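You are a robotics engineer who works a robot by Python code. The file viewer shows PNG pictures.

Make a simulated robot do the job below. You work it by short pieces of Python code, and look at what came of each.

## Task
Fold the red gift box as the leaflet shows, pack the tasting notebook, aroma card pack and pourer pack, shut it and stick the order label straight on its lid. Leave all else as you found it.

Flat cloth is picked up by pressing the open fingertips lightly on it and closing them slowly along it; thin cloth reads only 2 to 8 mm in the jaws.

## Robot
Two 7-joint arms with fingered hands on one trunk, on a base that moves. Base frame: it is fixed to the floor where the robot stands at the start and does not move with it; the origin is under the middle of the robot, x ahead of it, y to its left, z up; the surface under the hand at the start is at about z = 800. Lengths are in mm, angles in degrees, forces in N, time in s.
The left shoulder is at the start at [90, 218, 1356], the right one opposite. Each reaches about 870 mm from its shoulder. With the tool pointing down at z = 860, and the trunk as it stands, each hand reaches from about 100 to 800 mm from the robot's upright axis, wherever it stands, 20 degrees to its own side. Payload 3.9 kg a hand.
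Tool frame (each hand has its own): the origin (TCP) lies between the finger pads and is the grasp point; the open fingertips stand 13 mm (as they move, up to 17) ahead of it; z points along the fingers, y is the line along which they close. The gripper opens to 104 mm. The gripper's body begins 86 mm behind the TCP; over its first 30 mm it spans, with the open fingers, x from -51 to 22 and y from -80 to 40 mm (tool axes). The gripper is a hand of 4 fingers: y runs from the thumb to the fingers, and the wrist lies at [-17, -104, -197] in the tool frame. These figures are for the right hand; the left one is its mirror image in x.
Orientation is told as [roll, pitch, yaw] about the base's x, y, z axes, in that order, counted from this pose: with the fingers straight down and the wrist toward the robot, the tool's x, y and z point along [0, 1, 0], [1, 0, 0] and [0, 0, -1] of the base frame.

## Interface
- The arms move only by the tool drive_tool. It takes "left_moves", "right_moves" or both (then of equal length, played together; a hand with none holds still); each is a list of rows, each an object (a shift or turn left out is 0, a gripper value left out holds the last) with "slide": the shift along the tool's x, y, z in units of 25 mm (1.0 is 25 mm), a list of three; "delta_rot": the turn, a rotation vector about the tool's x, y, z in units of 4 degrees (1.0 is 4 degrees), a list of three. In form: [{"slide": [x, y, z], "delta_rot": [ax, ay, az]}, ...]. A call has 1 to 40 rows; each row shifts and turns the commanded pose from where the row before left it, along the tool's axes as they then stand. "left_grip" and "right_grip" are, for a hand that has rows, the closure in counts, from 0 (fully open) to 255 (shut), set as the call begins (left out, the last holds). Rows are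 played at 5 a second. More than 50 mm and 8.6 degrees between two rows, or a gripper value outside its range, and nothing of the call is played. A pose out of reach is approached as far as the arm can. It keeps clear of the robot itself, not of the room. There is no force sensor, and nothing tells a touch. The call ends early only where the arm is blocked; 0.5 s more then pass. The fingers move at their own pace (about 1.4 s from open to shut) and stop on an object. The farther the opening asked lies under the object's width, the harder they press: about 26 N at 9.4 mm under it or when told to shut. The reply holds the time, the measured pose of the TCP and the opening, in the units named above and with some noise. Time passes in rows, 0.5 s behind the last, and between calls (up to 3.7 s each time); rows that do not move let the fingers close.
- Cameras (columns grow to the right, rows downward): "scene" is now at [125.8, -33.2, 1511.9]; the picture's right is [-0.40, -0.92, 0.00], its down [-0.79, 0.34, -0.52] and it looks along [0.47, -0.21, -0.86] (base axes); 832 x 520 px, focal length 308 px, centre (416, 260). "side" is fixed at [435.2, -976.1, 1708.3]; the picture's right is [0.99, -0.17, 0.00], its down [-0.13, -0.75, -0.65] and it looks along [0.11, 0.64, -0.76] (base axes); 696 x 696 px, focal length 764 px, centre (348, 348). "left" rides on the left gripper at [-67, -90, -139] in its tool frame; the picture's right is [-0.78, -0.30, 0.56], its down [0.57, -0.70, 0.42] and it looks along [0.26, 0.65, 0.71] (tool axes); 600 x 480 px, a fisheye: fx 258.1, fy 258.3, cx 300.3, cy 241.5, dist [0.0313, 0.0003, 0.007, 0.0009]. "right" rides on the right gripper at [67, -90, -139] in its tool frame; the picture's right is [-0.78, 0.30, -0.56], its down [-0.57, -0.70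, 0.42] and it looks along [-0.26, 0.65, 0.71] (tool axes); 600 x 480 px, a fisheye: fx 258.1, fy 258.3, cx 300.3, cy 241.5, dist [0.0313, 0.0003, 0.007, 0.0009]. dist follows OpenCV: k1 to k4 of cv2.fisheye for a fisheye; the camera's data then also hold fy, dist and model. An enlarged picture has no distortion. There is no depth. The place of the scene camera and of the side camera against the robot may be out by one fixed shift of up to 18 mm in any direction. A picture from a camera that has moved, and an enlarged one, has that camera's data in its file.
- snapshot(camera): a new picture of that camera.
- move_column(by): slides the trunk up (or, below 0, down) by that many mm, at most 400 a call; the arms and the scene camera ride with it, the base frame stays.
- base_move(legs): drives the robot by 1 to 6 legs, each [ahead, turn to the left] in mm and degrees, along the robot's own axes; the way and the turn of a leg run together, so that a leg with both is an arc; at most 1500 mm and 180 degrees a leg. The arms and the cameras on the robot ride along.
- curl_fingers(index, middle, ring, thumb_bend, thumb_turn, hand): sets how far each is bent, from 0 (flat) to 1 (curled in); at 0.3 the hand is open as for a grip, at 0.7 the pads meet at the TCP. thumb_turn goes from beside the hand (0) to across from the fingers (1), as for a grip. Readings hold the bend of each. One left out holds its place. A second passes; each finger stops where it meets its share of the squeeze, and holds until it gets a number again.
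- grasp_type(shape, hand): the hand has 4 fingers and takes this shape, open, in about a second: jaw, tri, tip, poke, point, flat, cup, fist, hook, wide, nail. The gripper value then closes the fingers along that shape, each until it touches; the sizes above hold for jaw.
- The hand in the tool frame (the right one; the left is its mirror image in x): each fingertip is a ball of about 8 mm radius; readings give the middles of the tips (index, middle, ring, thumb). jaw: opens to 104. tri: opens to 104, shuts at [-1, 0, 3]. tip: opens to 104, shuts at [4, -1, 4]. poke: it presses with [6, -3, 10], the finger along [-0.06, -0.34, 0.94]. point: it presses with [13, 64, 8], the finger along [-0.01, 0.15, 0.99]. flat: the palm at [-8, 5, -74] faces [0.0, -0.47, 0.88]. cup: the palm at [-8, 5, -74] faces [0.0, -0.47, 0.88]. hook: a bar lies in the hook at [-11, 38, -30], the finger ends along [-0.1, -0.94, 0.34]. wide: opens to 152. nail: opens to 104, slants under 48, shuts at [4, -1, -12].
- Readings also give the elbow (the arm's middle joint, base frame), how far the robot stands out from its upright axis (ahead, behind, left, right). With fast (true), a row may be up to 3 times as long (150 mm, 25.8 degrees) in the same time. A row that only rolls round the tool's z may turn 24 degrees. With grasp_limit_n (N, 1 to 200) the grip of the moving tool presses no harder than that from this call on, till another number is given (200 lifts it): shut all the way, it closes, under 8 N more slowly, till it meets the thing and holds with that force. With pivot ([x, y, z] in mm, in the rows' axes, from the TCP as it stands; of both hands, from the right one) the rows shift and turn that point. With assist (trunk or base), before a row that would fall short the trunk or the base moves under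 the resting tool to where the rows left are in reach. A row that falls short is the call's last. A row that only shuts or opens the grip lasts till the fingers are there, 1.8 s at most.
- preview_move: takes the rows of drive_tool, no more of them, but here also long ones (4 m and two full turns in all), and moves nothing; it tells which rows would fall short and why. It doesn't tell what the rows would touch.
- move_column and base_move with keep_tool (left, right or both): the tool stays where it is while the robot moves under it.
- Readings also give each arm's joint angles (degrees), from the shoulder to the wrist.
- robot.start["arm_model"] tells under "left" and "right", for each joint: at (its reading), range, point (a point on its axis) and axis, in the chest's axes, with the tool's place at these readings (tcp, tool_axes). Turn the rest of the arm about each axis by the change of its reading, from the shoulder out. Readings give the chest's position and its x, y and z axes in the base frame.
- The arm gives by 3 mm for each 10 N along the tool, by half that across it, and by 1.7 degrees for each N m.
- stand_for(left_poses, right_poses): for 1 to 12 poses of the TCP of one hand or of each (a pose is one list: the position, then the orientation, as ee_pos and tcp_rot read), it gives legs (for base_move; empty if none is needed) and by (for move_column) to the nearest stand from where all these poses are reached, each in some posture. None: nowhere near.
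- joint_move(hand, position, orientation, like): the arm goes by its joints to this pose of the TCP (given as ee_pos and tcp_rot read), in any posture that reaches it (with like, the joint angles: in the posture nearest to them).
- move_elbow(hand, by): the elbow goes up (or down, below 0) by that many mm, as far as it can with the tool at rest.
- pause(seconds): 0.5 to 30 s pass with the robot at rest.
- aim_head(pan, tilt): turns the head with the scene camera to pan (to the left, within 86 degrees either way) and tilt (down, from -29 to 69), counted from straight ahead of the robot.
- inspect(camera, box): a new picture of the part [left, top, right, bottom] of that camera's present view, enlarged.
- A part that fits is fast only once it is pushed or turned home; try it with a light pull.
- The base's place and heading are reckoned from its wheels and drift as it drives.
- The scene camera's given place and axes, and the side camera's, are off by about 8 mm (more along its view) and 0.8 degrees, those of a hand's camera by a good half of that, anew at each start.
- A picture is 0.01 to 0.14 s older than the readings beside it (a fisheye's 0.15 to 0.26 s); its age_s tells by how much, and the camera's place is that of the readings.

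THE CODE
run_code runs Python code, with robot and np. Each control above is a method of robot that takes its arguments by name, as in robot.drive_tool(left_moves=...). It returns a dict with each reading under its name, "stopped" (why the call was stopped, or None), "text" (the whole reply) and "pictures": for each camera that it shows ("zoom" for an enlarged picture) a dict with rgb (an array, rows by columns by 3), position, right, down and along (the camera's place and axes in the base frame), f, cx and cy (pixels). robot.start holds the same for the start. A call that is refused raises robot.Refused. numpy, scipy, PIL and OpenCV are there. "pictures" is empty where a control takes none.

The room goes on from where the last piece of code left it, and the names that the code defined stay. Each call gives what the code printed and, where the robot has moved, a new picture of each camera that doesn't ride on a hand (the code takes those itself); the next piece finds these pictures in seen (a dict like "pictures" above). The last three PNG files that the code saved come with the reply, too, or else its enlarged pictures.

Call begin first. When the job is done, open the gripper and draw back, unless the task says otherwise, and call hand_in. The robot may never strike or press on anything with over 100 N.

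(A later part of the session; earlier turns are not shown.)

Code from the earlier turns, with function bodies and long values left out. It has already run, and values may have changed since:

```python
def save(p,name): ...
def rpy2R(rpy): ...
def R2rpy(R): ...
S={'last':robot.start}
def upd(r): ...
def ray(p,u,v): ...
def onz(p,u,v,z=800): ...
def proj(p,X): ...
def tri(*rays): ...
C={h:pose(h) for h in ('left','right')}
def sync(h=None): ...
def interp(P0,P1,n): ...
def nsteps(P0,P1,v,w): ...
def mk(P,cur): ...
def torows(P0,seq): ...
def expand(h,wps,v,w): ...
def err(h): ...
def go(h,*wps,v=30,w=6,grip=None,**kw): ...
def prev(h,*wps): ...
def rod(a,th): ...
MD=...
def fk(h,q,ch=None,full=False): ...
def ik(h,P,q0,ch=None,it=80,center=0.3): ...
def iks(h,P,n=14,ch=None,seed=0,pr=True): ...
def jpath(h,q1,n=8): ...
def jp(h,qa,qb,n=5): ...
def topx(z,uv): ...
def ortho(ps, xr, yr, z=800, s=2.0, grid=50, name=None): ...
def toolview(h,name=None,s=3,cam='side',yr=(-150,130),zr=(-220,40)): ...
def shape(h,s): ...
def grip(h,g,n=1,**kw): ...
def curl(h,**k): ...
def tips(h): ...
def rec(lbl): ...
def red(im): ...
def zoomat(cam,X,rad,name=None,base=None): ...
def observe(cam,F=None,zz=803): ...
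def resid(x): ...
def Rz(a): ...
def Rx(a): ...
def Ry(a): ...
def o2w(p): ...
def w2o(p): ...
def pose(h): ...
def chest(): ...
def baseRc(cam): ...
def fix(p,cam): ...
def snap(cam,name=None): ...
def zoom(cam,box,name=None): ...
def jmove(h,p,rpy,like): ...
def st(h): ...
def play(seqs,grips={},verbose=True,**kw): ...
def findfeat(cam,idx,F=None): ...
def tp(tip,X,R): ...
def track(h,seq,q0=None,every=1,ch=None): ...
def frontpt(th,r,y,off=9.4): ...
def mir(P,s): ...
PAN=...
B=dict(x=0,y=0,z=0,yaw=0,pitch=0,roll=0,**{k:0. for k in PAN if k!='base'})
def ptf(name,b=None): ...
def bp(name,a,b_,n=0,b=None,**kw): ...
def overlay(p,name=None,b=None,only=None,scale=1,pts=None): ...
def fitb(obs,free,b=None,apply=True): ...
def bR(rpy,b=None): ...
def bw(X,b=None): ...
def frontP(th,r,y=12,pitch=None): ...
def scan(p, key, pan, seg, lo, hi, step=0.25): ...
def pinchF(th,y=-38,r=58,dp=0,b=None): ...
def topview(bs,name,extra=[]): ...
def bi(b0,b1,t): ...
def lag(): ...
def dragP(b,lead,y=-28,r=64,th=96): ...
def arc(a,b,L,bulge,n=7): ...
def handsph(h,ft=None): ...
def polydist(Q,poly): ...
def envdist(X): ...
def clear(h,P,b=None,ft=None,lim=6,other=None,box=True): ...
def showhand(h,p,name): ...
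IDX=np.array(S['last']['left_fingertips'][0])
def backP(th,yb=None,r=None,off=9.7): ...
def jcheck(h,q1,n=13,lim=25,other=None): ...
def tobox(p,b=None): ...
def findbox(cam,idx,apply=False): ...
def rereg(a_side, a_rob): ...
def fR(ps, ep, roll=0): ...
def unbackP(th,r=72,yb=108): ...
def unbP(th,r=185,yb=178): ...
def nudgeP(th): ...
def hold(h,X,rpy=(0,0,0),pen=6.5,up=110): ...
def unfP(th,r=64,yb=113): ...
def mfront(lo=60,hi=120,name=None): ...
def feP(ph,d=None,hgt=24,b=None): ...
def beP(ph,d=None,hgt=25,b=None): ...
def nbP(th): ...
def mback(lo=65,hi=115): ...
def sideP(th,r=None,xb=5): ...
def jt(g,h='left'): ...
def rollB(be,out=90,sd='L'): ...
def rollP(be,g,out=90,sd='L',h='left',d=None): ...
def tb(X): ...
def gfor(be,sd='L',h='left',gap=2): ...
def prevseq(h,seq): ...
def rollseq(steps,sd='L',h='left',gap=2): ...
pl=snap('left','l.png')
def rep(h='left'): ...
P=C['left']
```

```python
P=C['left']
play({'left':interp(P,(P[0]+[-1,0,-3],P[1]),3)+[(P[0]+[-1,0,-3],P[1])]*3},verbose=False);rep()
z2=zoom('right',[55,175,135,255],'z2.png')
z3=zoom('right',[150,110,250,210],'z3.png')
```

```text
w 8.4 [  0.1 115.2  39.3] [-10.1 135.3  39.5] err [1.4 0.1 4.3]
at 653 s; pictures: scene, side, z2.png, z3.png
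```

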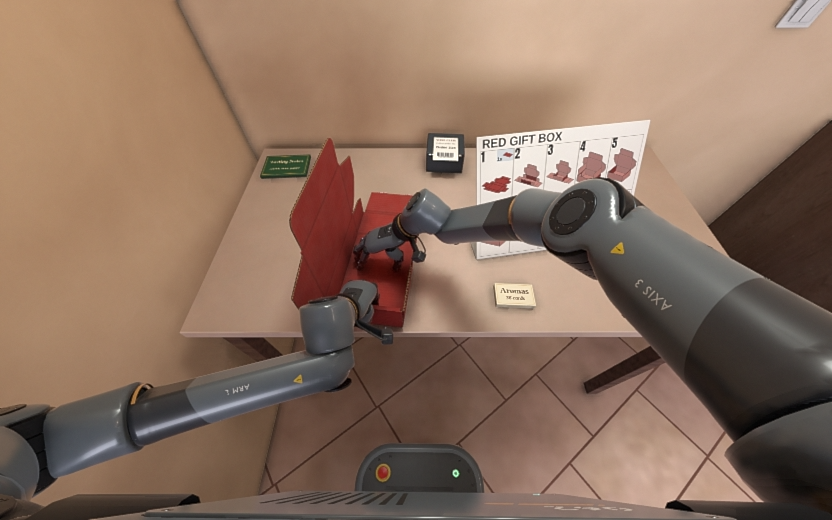

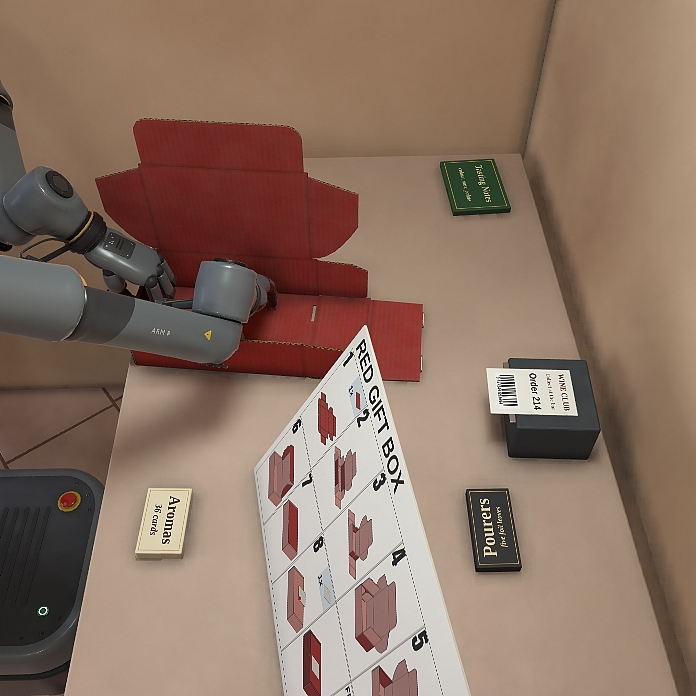

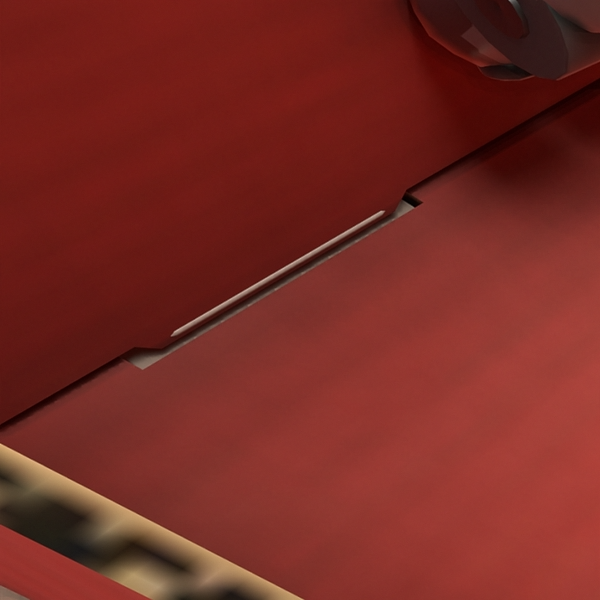

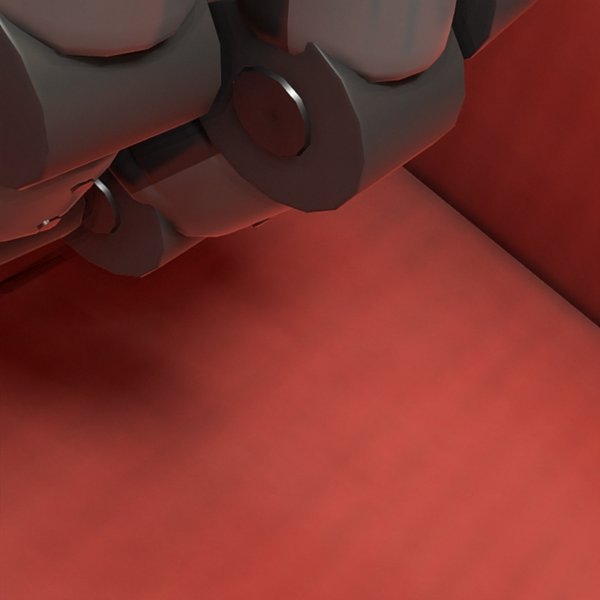

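```python
P=C['left']
play({'left':interp(P,(P[0]+[1.5,0,4],P[1]),2)},verbose=False)
upd(robot.pause(seconds=2))
grip('left',150);rep()
go('left',(C['left'][0]+[0,0,75],None),v=15) if False else None
P=C['left'];go('left',(P[0]+[0,0,80],P[1]),v=15)
z=zoom('right',[40,80,310,290],'z.png')
z2=zoom('right',[55,175,135,255],'z2.png')
pl=snap('left','l.png')
```

```text
w 41.9 [-1.  95.  37.2] [-11.9 154.8  38.7] err [ 1.5 -0.9  0.7]
left [-121.7  -61.1  121.9] [ 0.1  0.1 -6.1] err [ 0.9 -0.5  0.8] [ 0.1  0.1 -0. ] w 41.9 | q [18, 58, -61, 134, 6, -73, 72] elb [-392.  269.  329.] t 659.4
at 659 s; pictures: scene, side, z.png, z2.png, l.png
```

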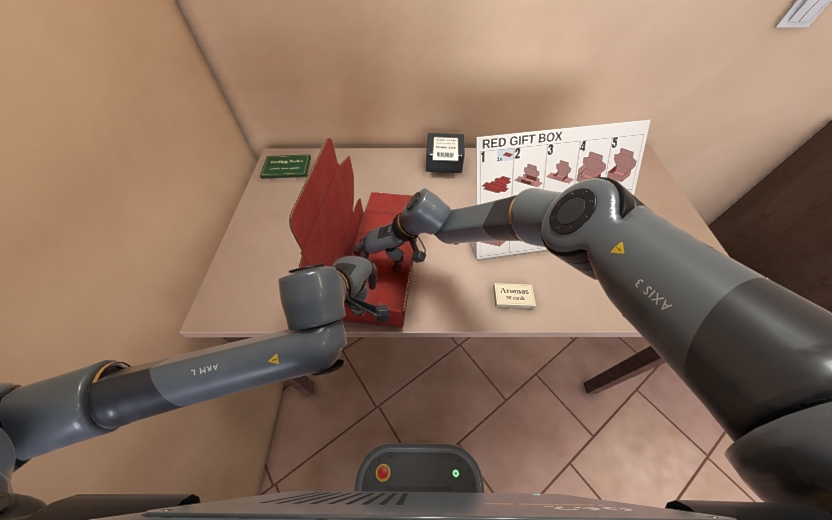

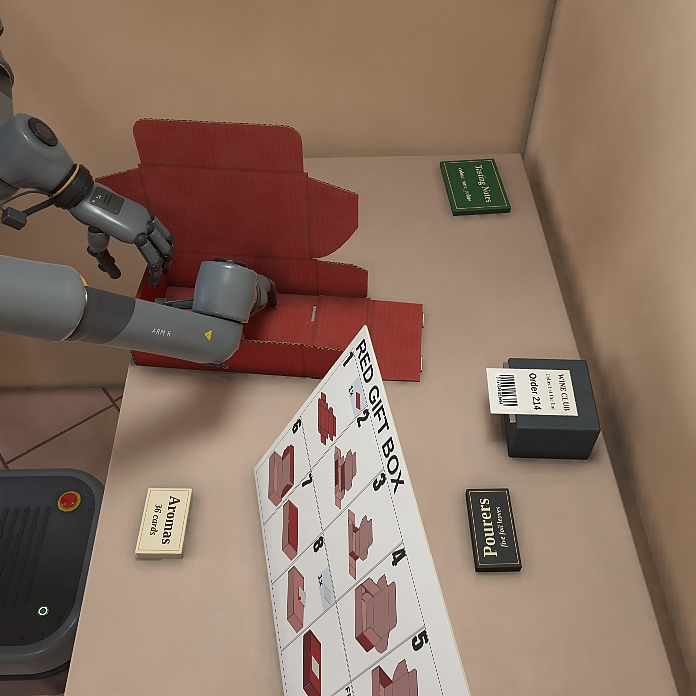

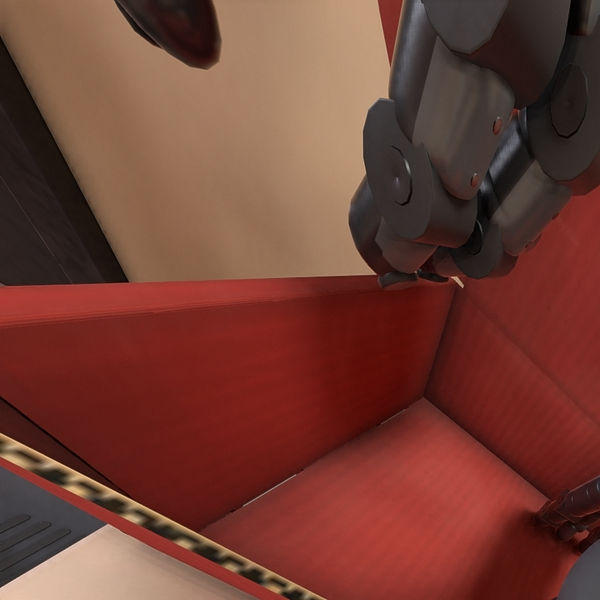

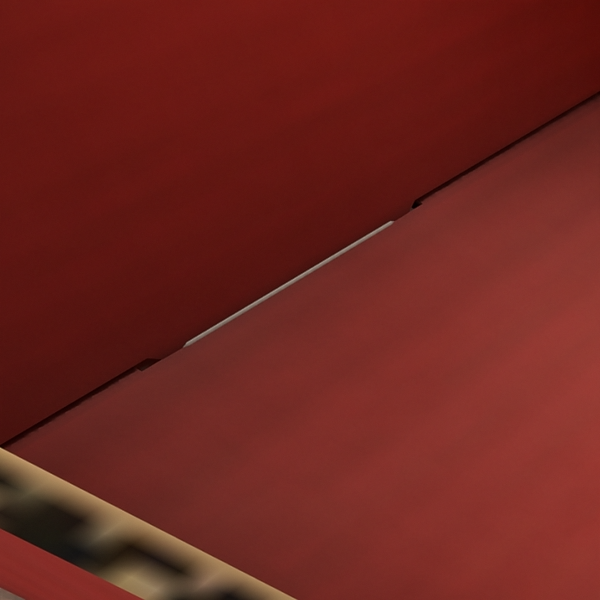

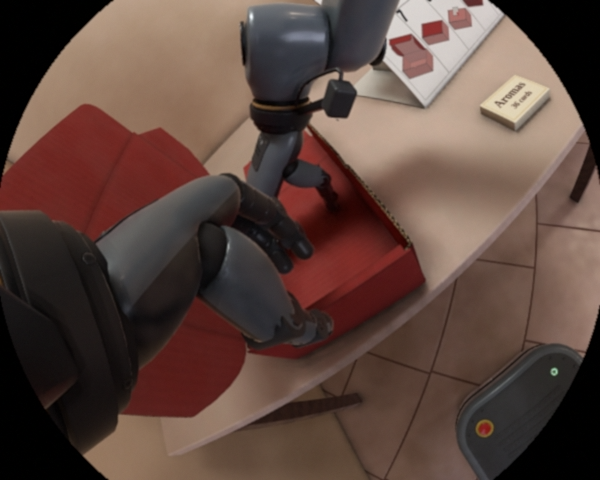

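```python
B.update(outL=90,spL=90,inL=90)
P=C['right']
print(track('right',expand('right',[(P[0]+[0,0,130],P[1])],30,6)))
go('right',(P[0]+[0,0,15],P[1]),v=8,verbose=False);go('right',(P[0]+[0,0,130],P[1]),v=25)
ps=snap('side');z=zoomat('side',bw([0,-60,100]),300,base=ps);overlay(z,'zo.png',scale=1.5)
```

```text
0 [  79.   14. -125.   48.   -1.   29.   89.] e0 mg22 el [-181. -376.  422.] wr [  33. -181.  230.]
1 [  81.   17. -121.   52.   -8.   29.   94.] e0 mg26 el [-176. -388.  440.] wr [  33. -181.  256.]
2 [  83.   20. -118.   56.  -14.   30.   99.] e0 mg29 el [-173. -399.  456.] wr [  33. -181.  282.]
3 [  85.   23. -116.   59.  -19.   31.  104.] e0 mg31 el [-171. -408.  471.] wr [  33. -181.  308.]
4 [  87.   26. -113.   62.  -24.   32.  108.] e0 mg34 el [-170. -416.  486.] wr [  33. -181.  334.]
[  87.1   25.6 -113.4   61.5  -23.6   32.1  108.4]
right [ 27.1 -76.2 138.1] [-0.2  0.  84.2] err [ 0.  -0.6  0.6] [-0.  -0.2  0. ] w 76.2 | q [96, 23, -128, 68, 3, 27, 93] elb [-168. -395.  522.] t 661.7
at 662 s; pictures: scene, side, zo.png
```

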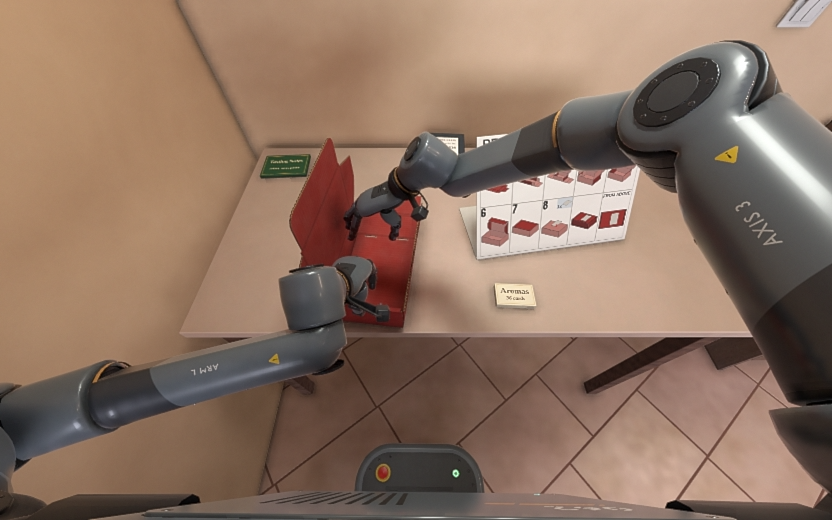

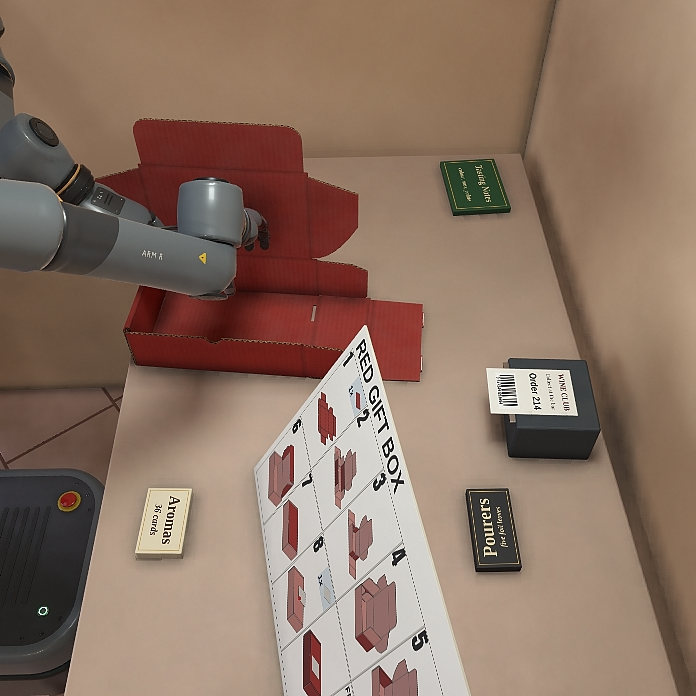

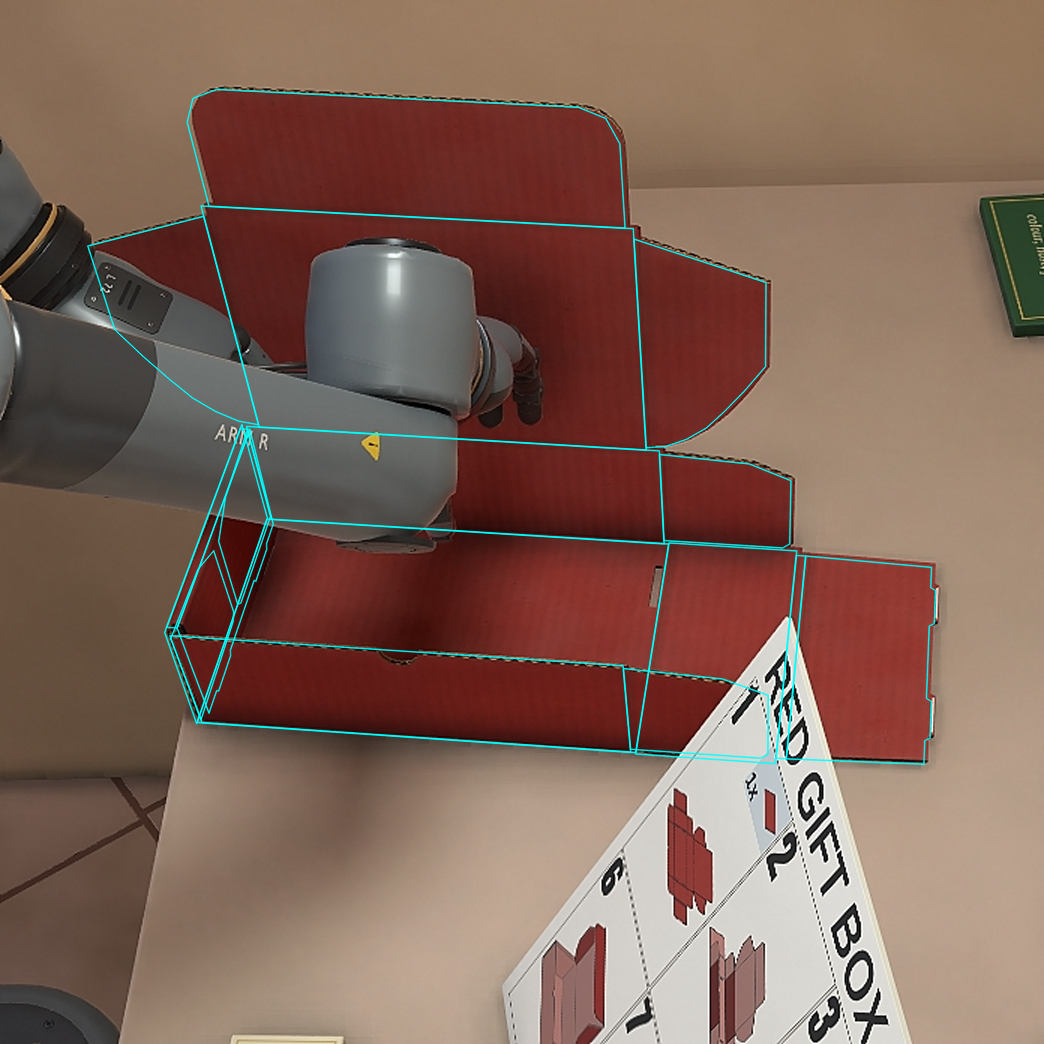

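```python
B['x']+=1.3
def wallP(b,flip=False,xb=0,z=55,lead=0,sd='L'):
    sg=1 if sd=='L' else -1
    return (bw([xb,sg*127.5,z],b),Rz(b['yaw']+lead+sg*(90 if flip else -90))@rpy2R([0,0,0]))
def mir(P,b=None):
    b=b or B;Rb=Rz(b['yaw']);Mw=Rb@np.diag([1,-1,1.])@Rb.T;c=np.array([b['x'],b['y'],0.])
    return (c+Mw@(P[0]-c),Mw@P[1]@np.diag([-1,1,1.]))
b1=dict(B,x=0,y=40,yaw=-10)
seq=[wallP(bi(B,b1,t)) for t in np.linspace(0,1,21)]
track('left',[(seq[0][0]+[0,0,60],seq[0][1])]+seq,every=3)
b2=dict(B,x=-25,y=40,yaw=-50)
print('right flipped')
seq=[wallP(bi(b1,b2,t),True) for t in np.linspace(0,1,11)]
track('right',[(seq[0][0]+[0,0,60],seq[0][1])]+seq,every=3)
print(chest())
print(MD['left']['rng'],MD['right']['rng'])
ql=np.array(S['last']['left_joint angles']);ch=(np.zeros(3),np.eye(3))
print(fk('left',ql,ch)[0],fk('right',ql,ch)[0])
```

```text
0 [ 15.  59. -59. 134.   5. -71.  72.] e0 mg10 el [-405.  275.  327.] wr [-224.  -22.  312.]
3 [  9.  62. -58. 125.   4. -52.  63.] e0 mg19 el [-430.  286.  335.] wr [-215.   25.  252.]
6 [ 13.  73. -58. 123.  19. -34.  47.] e0 mg21 el [-425.  312.  388.] wr [-190.   92.  252.]
9 [ 27.  81. -69. 119.  46. -21.  19.] e0 mg25 el [-398.  320.  439.] wr [-153.  151.  252.]
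12 [ 39.  81. -72. 110.  98. -25. -36.] e0 mg34 el [-370.  314.  458.] wr [-108.  199.  252.]
15 [ 30.  72. -52.  94. 109. -48. -64.] e0 mg50 el [-363.  301.  410.] wr [-55. 235. 252.]
18 [ 32.  59. -41.  76. 105. -69. -82.] e0 mg46 el [-331.  268.  369.] wr [  1. 257. 252.]
21 [  43.   46.  -38.   53.   99.  -85. -100.] e0 mg30 el [-275.  216.  361.] wr [ 57. 266. 252.]
right flipped
0 [  80.  -23. -147.    2.   43.   53.  125.] e192 mg0 el [-257. -223.  385.] wr [  9.   2. 345.]
1 [  96.  -13. -144.   36.   51.   36.  101.] e146 mg3 el [-217. -239.  463.] wr [ 10.  -9. 324.]
2 [  76.  -23. -147.    2.   48.   48.  125.] e233 mg0 el [-261. -227.  374.] wr [ 10.  -9. 320.]
3 [  94.  -13. -145.   34.   51.   34.  111.] e154 mg2 el [-217. -240.  455.] wr [ 14. -13. 319.]
4 [  75.  -23. -147.    2.   48.   46.  135.] e247 mg0 el [-262. -228.  370.] wr [  9. -12. 311.]
5 [  92.  -14. -146.   31.   50.   33.  122.] e168 mg1 el [-219. -242.  445.] wr [ 19. -18. 315.]
6 [  74.  -23. -147.    2.   50.   44.  145.] e271 mg0 el [-264. -229.  366.] wr [  9. -17. 302.]
7 [  96.  -17. -147.   30.   62.   26.  123.] e209 mg0 el [-226. -226.  459.] wr [ 15.   6. 349.]
8 [  96.  -17. -147.   30.   66.   25.  126.] e223 mg0 el [-227. -226.  456.] wr [ 18.   2. 345.]
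9 [  89.  -23. -147.   14.   62.   28.  141.] e297 mg0 el [-249. -212.  421.] wr [  0.  28. 356.]
10 [  94.  -18. -147.   24.   55.   26.  143.] e240 mg0 el [-229. -225.  448.] wr [ 15.  11. 355.]
11 [  89.  -23. -147.   11.   52.   29.  159.] e317 mg0 el [-249. -212.  421.] wr [ -0.  31. 372.]
(array([-549.6, -179.7,  487.3]), array([[ 1., -0., -0.],
       [ 0.,  1.,  0.],
       [ 0., -0.,  1.]]))
[[ -66.  170.]
 [ -23.  147.]
 [-147.  147.]
 [   2.  144.]
 [-164.  164.]
 [-115.  115.]
 [-172.  172.]] [[ -66.  170.]
 [ -23.  147.]
 [-147.  147.]
 [   2.  144.]
 [-164.  164.]
 [-115.  115.]
 [-172.  172.]]
[ 431.4  115.5 -365.6] [ 431.6 -115.3 -365.4]
at 662 s; pictures: none, as the robot has not moved
```

```python
W=[([10,-130,200],[0,0,80]),([-120,-250,230],[0,0,55])]
seq=expand('right',W,30,6);track('right',seq,every=3)
for P in seq[::3]: print(clear('right',P,lim=25))
```

```text
0 [  98.   29. -126.   74.   -2.   26.   98.] e0 mg21 el [-169. -420.  540.] wr [  25. -199.  355.]
3 [ 104.   45. -125.   93.  -16.   19.  111.] e0 mg22 el [-194. -488.  590.] wr [ -21. -255.  402.]
6 [ 116.   58. -139.  117.  -16.    3.  118.] e0 mg8 el [-241. -535.  645.] wr [-109. -311.  417.]
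8 [ 125.   67. -147.  133.   -3.   -8.  106.] e34 mg0 el [-283. -566.  669.] wr [-166. -331.  441.]
{}
{}
{}
at 662 s; pictures: none, as the robot has not moved
```

```python
Pk=mk(([-150,-330,220],[0,0,20]),None)
o=iks('right',Pk,n=20)
q1,e,mg,pts=ik('right',Pk,np.array([20,55,-60,125,5,-70,70.]));print(q1,e,mg,pts[3])
jcheck('right',q1)
```

```text
[ -44.4  139.5   36.5  134.4 -121.9   29.8 -101.1] margin 8 elbow [-355.  -592.8  662.4] wrist [-242.4 -381.5  416.5]
[  50.4   93.5  -59.8  140.4 -124.4   50.9 -124.6] margin 4 elbow [-378.  -675.6  530.3] wrist [-242.4 -381.5  416.5]
[  -9.8   14.2    4.1  141.7 -153.5   94.8  172. ] margin 0 elbow [-500.3 -475.8  207.2] wrist [-242.4 -381.5  416.5]
[  2.6  74.6 -32.4 144.   27.4 -68.   54.7] 85.25024265802483 0.0 [-441.4 -675.9  396.9]
0.00 [ 28. -77. 138.] wr [  33. -182.  335.] el [-167. -396.  523.] {'mid/lid': 21, 'ring/lid': 23}
0.08 [  3. -59. 124.] wr [   7. -192.  303.] el [-169. -426.  491.] {'mid/lid': 10, 'midtip/lid': 12, 'idxtip/lid': 13}
0.17 [-12. -50. 121.] wr [ -17. -202.  284.] el [-176. -456.  461.] {'idxtip/lid': 6, 'mid/lid': 7, 'midtip/lid': 8}
0.25 [-18. -51. 125.] wr [ -39. -214.  275.] el [-190. -486.  434.] {'idxtip/lid': 9, 'idx/lid': 14, 'midtip/lid': 14}
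0.33 [-18. -64. 132.] wr [ -57. -231.  274.] el [-208. -515.  409.] {'idxtip/lid': 25}
0.42 [-14. -88. 139.] wr [ -73. -252.  279.] el [-232. -543.  389.] {}
0.50 [ -11. -123.  146.] wr [ -87. -278.  287.] el [-259. -569.  373.] {}
0.58 [ -12. -165.  151.] wr [-102. -306.  299.] el [-290. -593.  363.] {}
0.67 [ -19. -212.  155.] wr [-118. -335.  313.] el [-322. -615.  358.] {}
0.75 [ -33. -261.  159.] wr [-137. -362.  329.] el [-354. -635.  360.] {}
0.83 [ -55. -309.  165.] wr [-159. -386.  348.] el [-386. -651.  367.] {}
0.92 [ -84. -354.  174.] wr [-183. -404.  367.] el [-415. -665.  379.] {}
1.00 [-118. -393.  185.] wr [-209. -415.  388.] el [-441. -676.  397.] {}
at 662 s; pictures: none, as the robot has not moved
```

```python
go('right',([10,-150,180],[0,0,75]),v=30)
Pk=mk(([-50,-300,170],[0,0,20]),None)
q1,e,mg,pts=ik('right',Pk,np.array([20,55,-60,125,5,-70,70.]));print(q1,e,mg,pts[3])
jcheck('right',q1,lim=40)
```

```text
right [   9.2 -149.7  180.7] [ 0.2 -0.1 75. ] err [-0.8  0.3  0.7] [ 0.1  0.2 -0. ] w 76.2 | q [103, 40, -130, 89, 1, 18, 98] elb [-188. -469.  581.] t 662.8
[ 26.9  61.3 -52.1 129.8  27.6 -64.3  53.7] 3.113442275577916e-13 14.234325679366833 [-349.8 -633.5  361.6]
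0.00 [  10. -151.  181.] wr [  -1. -257.  377.] el [-186. -469.  581.] {}
0.08 [  -3. -124.  173.] wr [ -20. -249.  358.] el [-185. -484.  554.] {}
0.17 [ -11. -105.  171.] wr [ -38. -244.  344.] el [-187. -499.  528.] {}
0.25 [-15. -94. 173.] wr [ -54. -241.  337.] el [-192. -514.  502.] {}
0.33 [-15. -92. 176.] wr [ -68. -242.  333.] el [-201. -529.  478.] {}
0.42 [-14. -97. 180.] wr [ -79. -246.  333.] el [-212. -544.  456.] {}
0.50 [ -11. -111.  182.] wr [ -89. -254.  335.] el [-226. -559.  435.] {}
0.58 [ -10. -131.  183.] wr [ -98. -265.  338.] el [-242. -573.  416.] {}
0.67 [ -10. -157.  182.] wr [-106. -278.  343.] el [-261. -586.  400.] {}
0.75 [ -13. -188.  180.] wr [-114. -295.  348.] el [-281. -599.  386.] {}
0.83 [ -21. -223.  177.] wr [-123. -313.  354.] el [-303. -612.  375.] {}
0.92 [ -33. -261.  173.] wr [-132. -332.  360.] el [-326. -623.  367.] {}
1.00 [ -50. -300.  170.] wr [-142. -352.  367.] el [-350. -633.  362.] {}
at 663 s; pictures: scene, side
```

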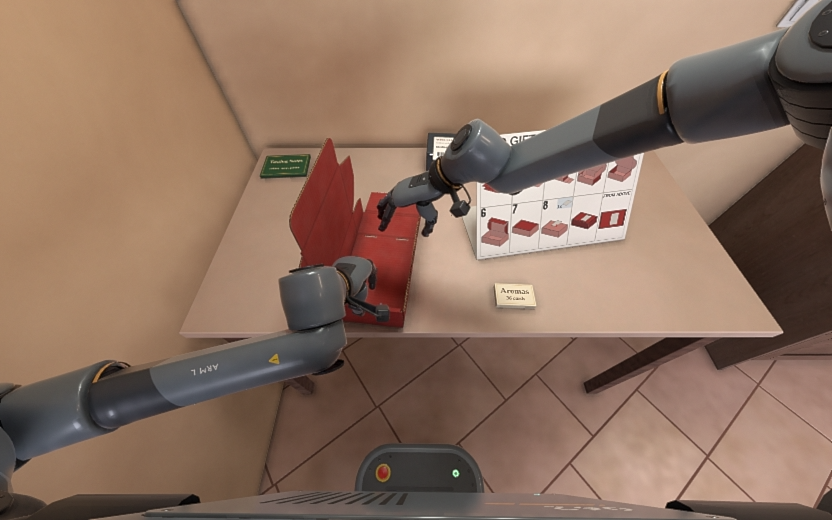

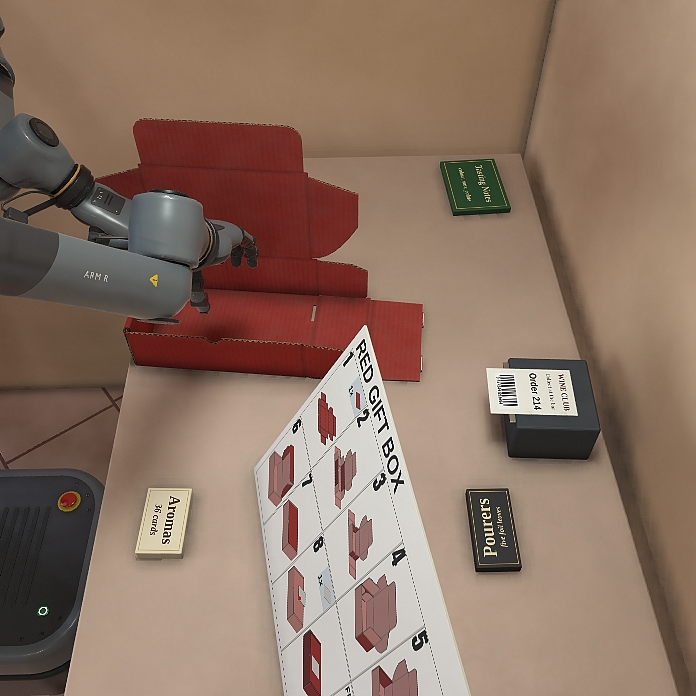

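```python
jmove('right',Pk[0],Pk[1],q1)
shape('left','tri');print(S['last']['left_fingertips'])
P=wallP(B,xb=-10,z=55)
go('left',(P[0]+[0,0,66],P[1]),grip=120)
print(S['last']['left_fingertips'],clear('left',P,ft=np.array(S['last']['left_fingertips'])))
go('left',P,v=15)
grip('left',255);rep();print(S['last']['left_fingertips'])
```

```text
right [ -51.  -300.3  169.9] [-0.1  0.1 20. ] [28.6, 62.9, -53.8, 130.1, 28.2, -63.5, 55.3] None t 665.9
[[-11.5, 56.3, 3.6], [10.8, 59.7, 4.3], [30.0, -6.5, -50.0], [0.1, -60.4, 1.3]]
left [-122.4  -58.3  121.5] [ 0.1  0.2 -6.1] err [0.9 1.1 0.5] [ 0.1  0.2 -0. ] w 53.9 | q [17, 58, -61, 134, 6, -73, 72] elb [-396.  271.  325.] t 668.2
[[-9.8, 33.3, 3.4], [11.1, 33.8, 4.4], [30.5, -6.7, -54.3], [0.6, -36.1, 4.0]] {'ring/outL': 3, 'ring/spL': 3, 'ring/inL': 3}
left [-122.6  -59.3   56. ] [ 0.1  0.2 -6.2] err [0.7 0.1 1. ] [ 0.1  0.2 -0.1] w 54.6 | q [15, 54, -65, 125, -2, -65, 75] elb [-406.  263.  304.] t 669.6
w 6.6 [  0.7 117.1  53. ] [ -8.2 137.9  54. ] err [ 0.2 -0.1  0.8]
[[-7.6, 10.1, 4.1], [10.8, 10.2, 2.8], [29.7, -7.1, -58.8], [1.9, -10.6, 1.8]]
at 672 s; pictures: scene, side
```

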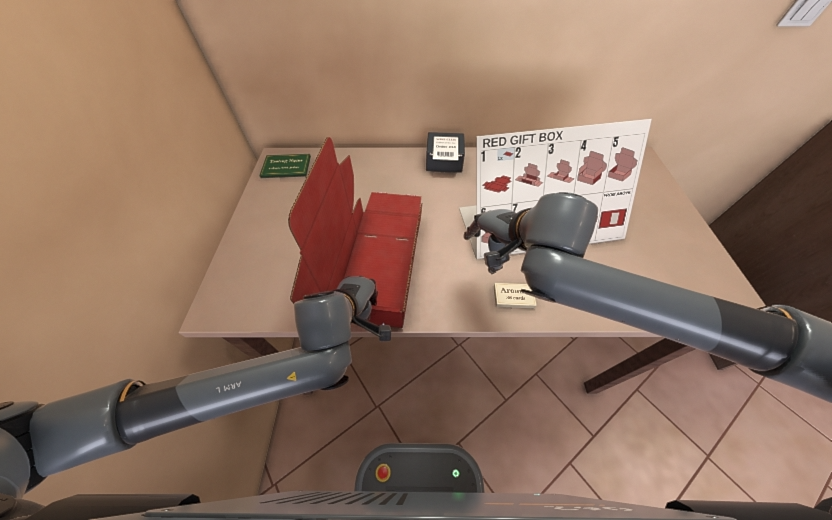

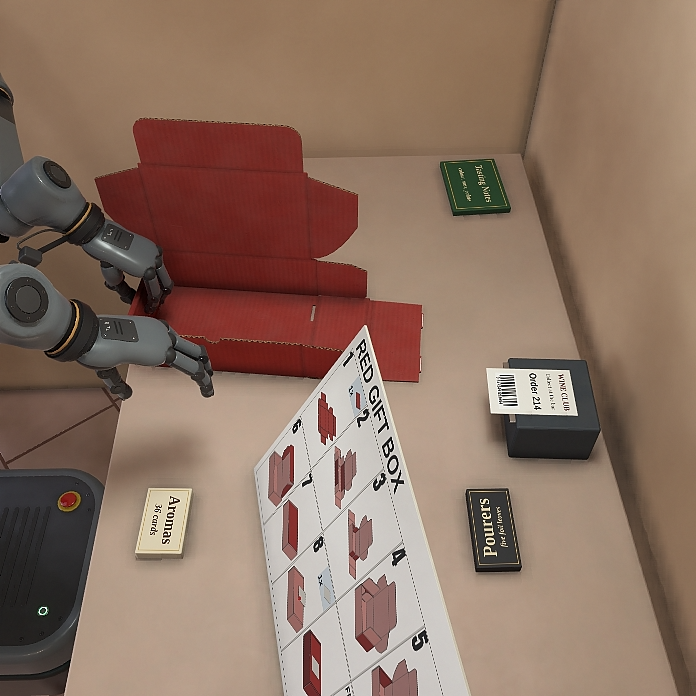

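```python
B0=dict(B);b1=dict(B,x=0,y=40,yaw=-10)
def dseq(b0,b1,t0,t1,n,**k): return [wallP(bi(b0,b1,t),**k) for t in np.linspace(t0,t1,n+1)[1:]]
play({'left':dseq(B0,b1,0,0.5,18,xb=-10,z=56)})
B.update(bi(B0,b1,0.5));print(S['last']['left_fingertips'])
ps=snap('side');z=zoomat('side',bw([0,-60,100]),300,base=ps);overlay(z,'zo.png',scale=1.2)
```

```text
left [-83.   84.3  54.9] [ -0.1   0.1 -52.8] err [-0.7 -0.  -1.1] [0.  0.1 0.2] w 5.9 | q [61, 84, -104, 116, 75, -9, -6] elb [-344.  303.  498.] t 676.5
[[-7.6, 10.1, 4.1], [11.0, 9.5, 2.2], [30.1, -5.4, -64.1], [0.2, -9.8, 1.9]]
at 676 s; pictures: scene, side, zo.png
```

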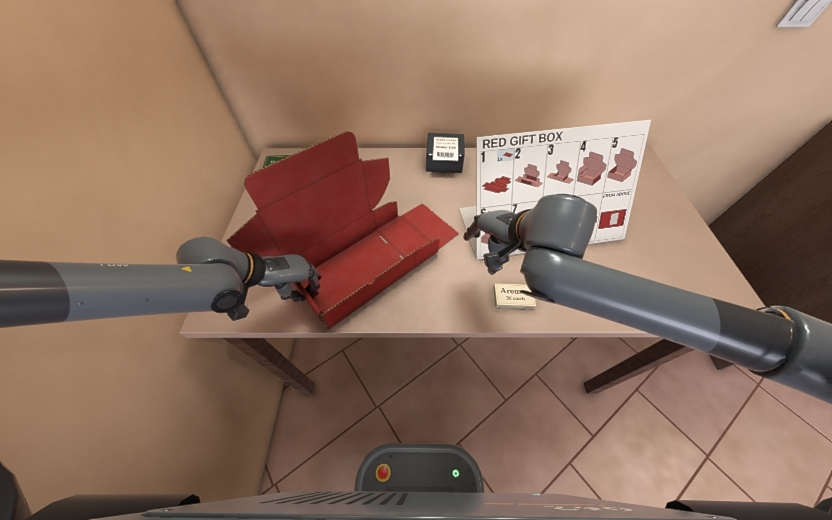

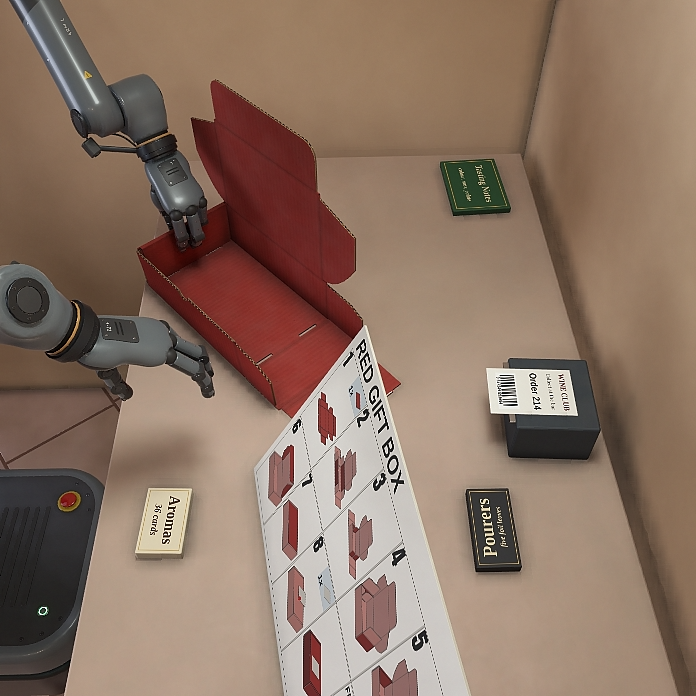

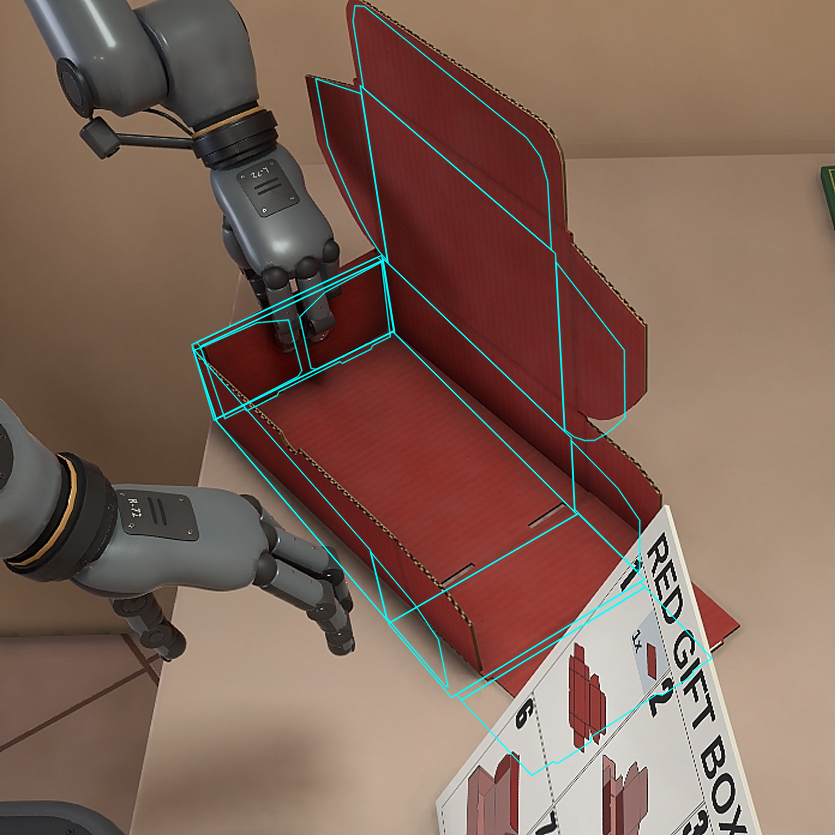

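```python
Bm=dict(B);b1=dict(B,x=-10,y=50,yaw=-20)
seq=dseq(Bm,b1,0,1,22,xb=-10,z=55.5);track('left',seq,every=4)
prevseq('left',seq)
```

```text
0 [ 59.  84. -99. 114.  94. -13. -26.] e0 mg30 el [-347.  306.  498.] wr [-124.  187.  252.]
4 [ 35.  79. -64. 103. 109. -35. -55.] e0 mg41 el [-369.  311.  444.] wr [-89. 217. 252.]
8 [ 26.  69. -45.  92. 107. -55. -69.] e0 mg52 el [-369.  297.  393.] wr [-51. 241. 252.]
12 [ 28.  59. -36.  79. 102. -71. -81.] e0 mg44 el [-347.  271.  360.] wr [-12. 257. 252.]
16 [ 35.  51. -34.  65.  99. -83. -94.] e0 mg32 el [-310.  240.  351.] wr [ 28. 265. 252.]
20 [  45.   43.  -36.   46.   95.  -91. -109.] e0 mg24 el [-262.  199.  361.] wr [ 66. 267. 252.]
21 [  49.   40.  -37.   40.   94.  -93. -113.] e0 mg22 el [-248.  184.  366.] wr [ 76. 266. 252.]
['every row is in reach', 'left fingertips at the last pose, as now bent (base frame): [[427.0, 80.0, 852.0], [444.0, 72.0, 854.0], [468.0, 75.0, 920.0], [444.0, 94.0, 854.0]]']
at 676 s; pictures: scene, side
```

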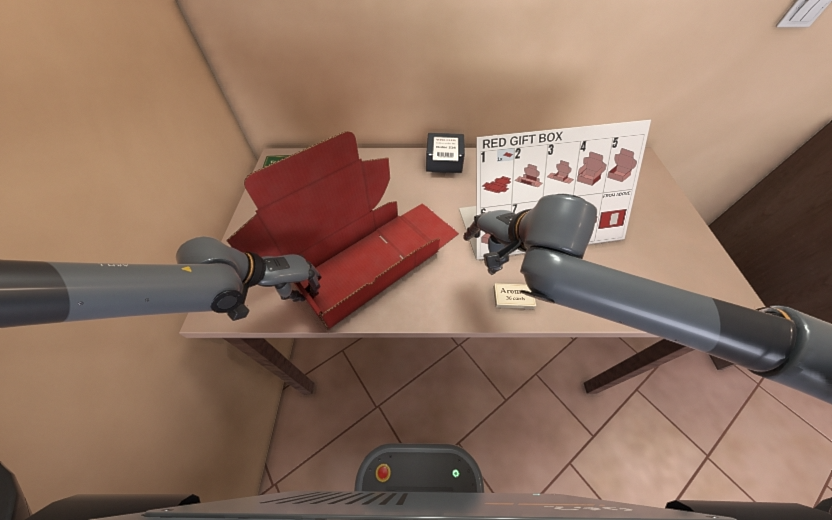

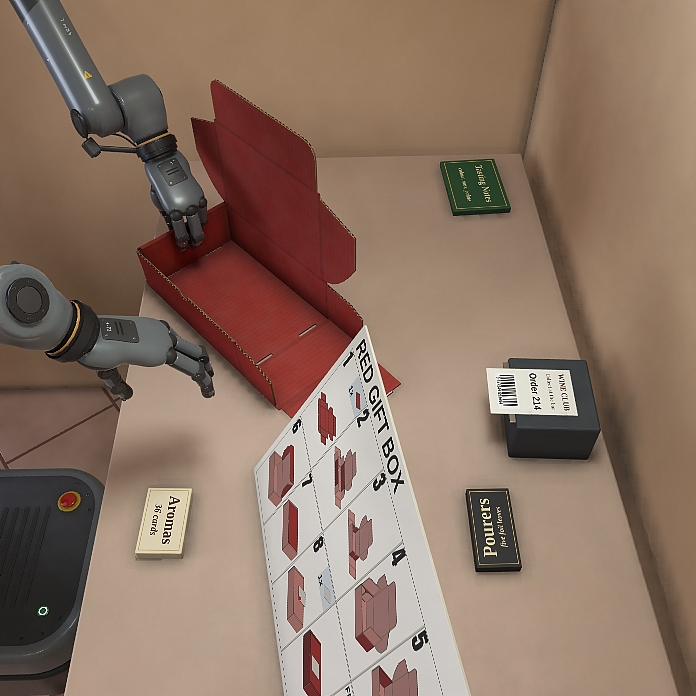

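```python
play({'left':seq})
B.update(b1);print(S['last']['left_fingertips'])
ps=snap('scene');z=zoomat('scene',bw([0,-60,100]),330,base=ps);overlay(z,'zo.png',scale=1.2)
```

```text
left [ 26.1 172.6  55.2] [  -0.2   -0.1 -110.1] err [ 1.9 -0.7 -0.3] [-0.   0.2 -0.1] w 5.9 | q [60, 45, -72, 36, 125, -85, -118] elb [-227.  186.  405.] t 681.3
[[-8.0, 11.4, 4.0], [10.8, 9.1, 3.1], [30.1, -5.4, -64.1], [0.2, -9.8, 1.9]]
at 681 s; pictures: scene, side, zo.png
```

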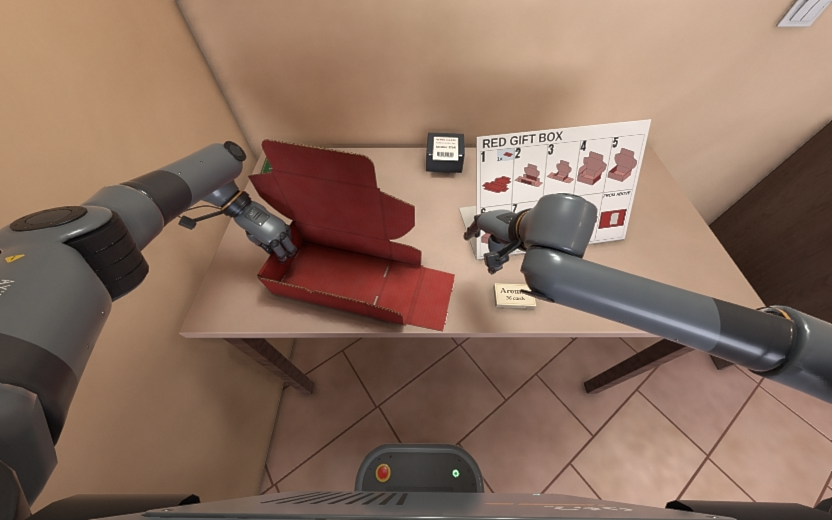

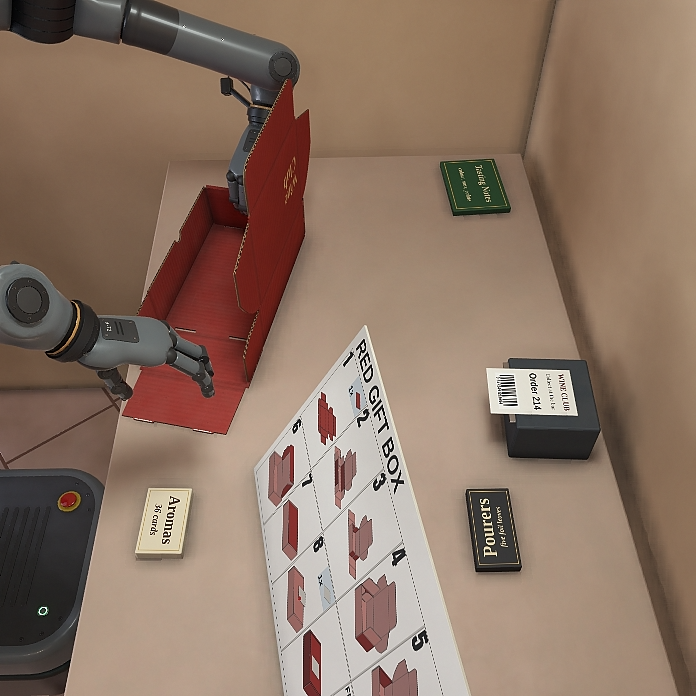

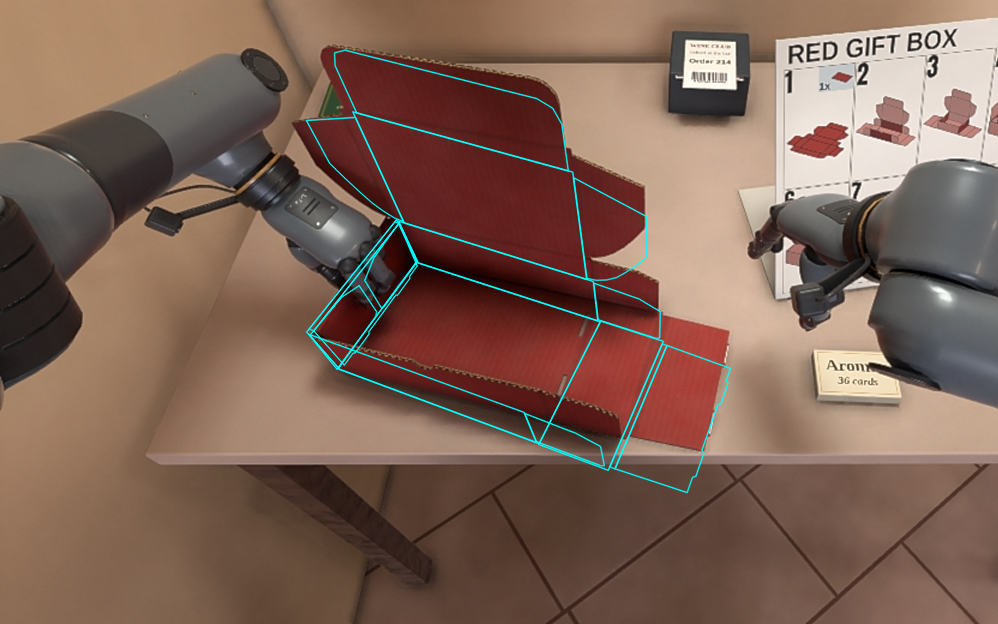

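```python
import copy
Bsave=dict(B)
def trk(h,seq,q0,ch):
    q=np.array(q0,float);M=[];E=[];el=[]
    q,e,mg,pts=ik(h,seq[0],q,ch)
    for P in seq:
        q,e,mg,pts=ik(h,P,q,ch,it=25,center=0.1);M.append(mg);E.append(e);el.append(pts[3])
    el=np.array(el)
    return 'e%.0f mg%.0f'%(max(E),min(M)),q.round().astype(int).tolist(),'elb y',el[:,1].min().round(),el[:,1].max().round(),'z',el[:,2].min().round()
def worst(h,seq,bs,ft=None):
    o={}
    for P,b in zip(seq,bs):
        for k,v in clear(h,P,b=b,ft=ft,lim=8,box=False).items(): o[k]=min(o.get(k,99),v)
    return o
def evalst(bx,by,yaw,cx,cy,hd,cz=487):
    B.update(x=bx,y=by,yaw=yaw);ch=(np.array([cx,cy,cz]),Rz(hd));qr=[2,45,-54,120,-10,-62,62];ql=[77,10,-129,44,7,30,83]
    print('fe',trk('right',[mir(feP(a)) for a in range(0,121,15)],qr,ch))
    print('be',trk('right',[mir(beP(a)) for a in range(0,121,15)],qr,ch))
    print('side',trk('right',[mir(sideP(a)) for a in range(0,91,15)],qr,ch))
    print('roll',trk('right',[mir(rollP(a,min(200,a))) for a in range(0,176,15)],qr,ch))
    for X in ([-33,-62],[9,-56],[-10,25]): print('hold',X,trk('left',[(bw([X[0],X[1],z]),bR([0,0,0])) for z in (125,70,8)],ql,ch))
    B.update(Bsave)
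evalst(-25,40,-50,-548,-180,34)
print(mir.__name__,IDX)
```

```text
fe ('e0 mg27', [-18, 19, -55, 107, -47, -72, 83], 'elb y', np.float64(-456.0), np.float64(-403.0), 'z', np.float64(215.0))
be ('e0 mg22', [-21, 44, -47, 117, -33, -47, 74], 'elb y', np.float64(-595.0), np.float64(-526.0), 'z', np.float64(277.0))
side ('e0 mg5', [0, 64, -74, 105, -81, -47, 133], 'elb y', np.float64(-527.0), np.float64(-422.0), 'z', np.float64(233.0))
roll ('e0 mg22', [0, 41, -52, 120, -8, -65, 60], 'elb y', np.float64(-539.0), np.float64(-451.0), 'z', np.float64(252.0))
hold [-33, -62] ('e0 mg22', [77, 24, -121, 72, -12, 13, 92], 'elb y', np.float64(236.0), np.float64(250.0), 'z', np.float64(430.0))
hold [9, -56] ('e0 mg23', [77, 17, -121, 63, -12, 16, 96], 'elb y', np.float64(204.0), np.float64(222.0), 'z', np.float64(420.0))
hold [-10, 25] ('e0 mg29', [62, 10, -90, 31, -48, 41, 100], 'elb y', np.float64(171.0), np.float64(235.0), 'z', np.float64(352.0))
mir [-17.   95.8 -23.7]
at 681 s; pictures: none, as the robot has not moved
```

```python
shape('right','point');curl('right',index=0.0)
FTR=np.array(S['last']['right_fingertips']);print(FTR)
for bx,by,yaw in [(-25,40,-50),(-25,40,-60),(-15,40,-65),(-5,30,-75)]:
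    B.update(x=bx,y=by,yaw=yaw)
    print(bx,by,yaw,'tip',bp('outR',5,-199,-9.7,outR=0).round())
    for a in (-6,0,10,30):
        print('  ',a,{k:v for k,v in clear('right',mir(sideP(a)),ft=FTR,lim=15,box=False).items()})
    print('  fe',worst('right',[mir(feP(a)) for a in range(0,121,15)],[B]*9,FTR),'be',worst('right',[mir(beP(a)) for a in range(0,121,15)],[B]*9,FTR))
    print('  holds',[bw([X[0],X[1],0]).round() for X in ([-33,-62],[9,-56])],'thumb',bw([-33-35,-62,0]).round())
B.update(Bsave)
```

```text
[[ 14.3  71.5  -3.5]
 [-11.   -7.4 -56.3]
 [-30.  -10.7 -61.3]
 [ 19.6  30.5 -25.6]]
-25 40 -50 tip [-174.  -92.   -8.]
   -6 {'idxtip/table': 14, 'ring/table': 14}
   0 {}
   10 {}
   30 {'idxtip/table': 13, 'ring/table': 14}
  fe {'idxtip/table': -2} be {'idxtip/table': -5}
  holds [array([-94.,  25.,   0.]), array([-62.,  -3.,   0.])] thumb [-116.   52.    0.]
-25 40 -60 tip [-195.  -64.   -8.]
   -6 {}
   0 {}
   10 {}
   30 {}
  fe {'idxtip/table': 4} be {'idxtip/table': -5}
  holds [array([-95.,  38.,   0.]), array([-69.,   4.,   0.])] thumb [-113.   68.    0.]
-15 40 -65 tip [-193.  -49.   -8.]
   -6 {}
   0 {}
   10 {}
   30 {}
  fe {'idxtip/table': -3} be {'idxtip/table': -5}
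  holds [array([-85.,  44.,   0.]), array([-62.,   8.,   0.])] thumb [-100.   75.    0.]
-5 30 -75 tip [-196.  -26.   -8.]
   -6 {}
   0 {}
   10 {}
   30 {}
  fe {'idxtip/table': -4} be {'idxtip/table': -5}
  holds [array([-73.,  46.,   0.]), array([-57.,   7.,   0.])] thumb [-82.  80.   0.]
at 684 s; pictures: scene, side
```

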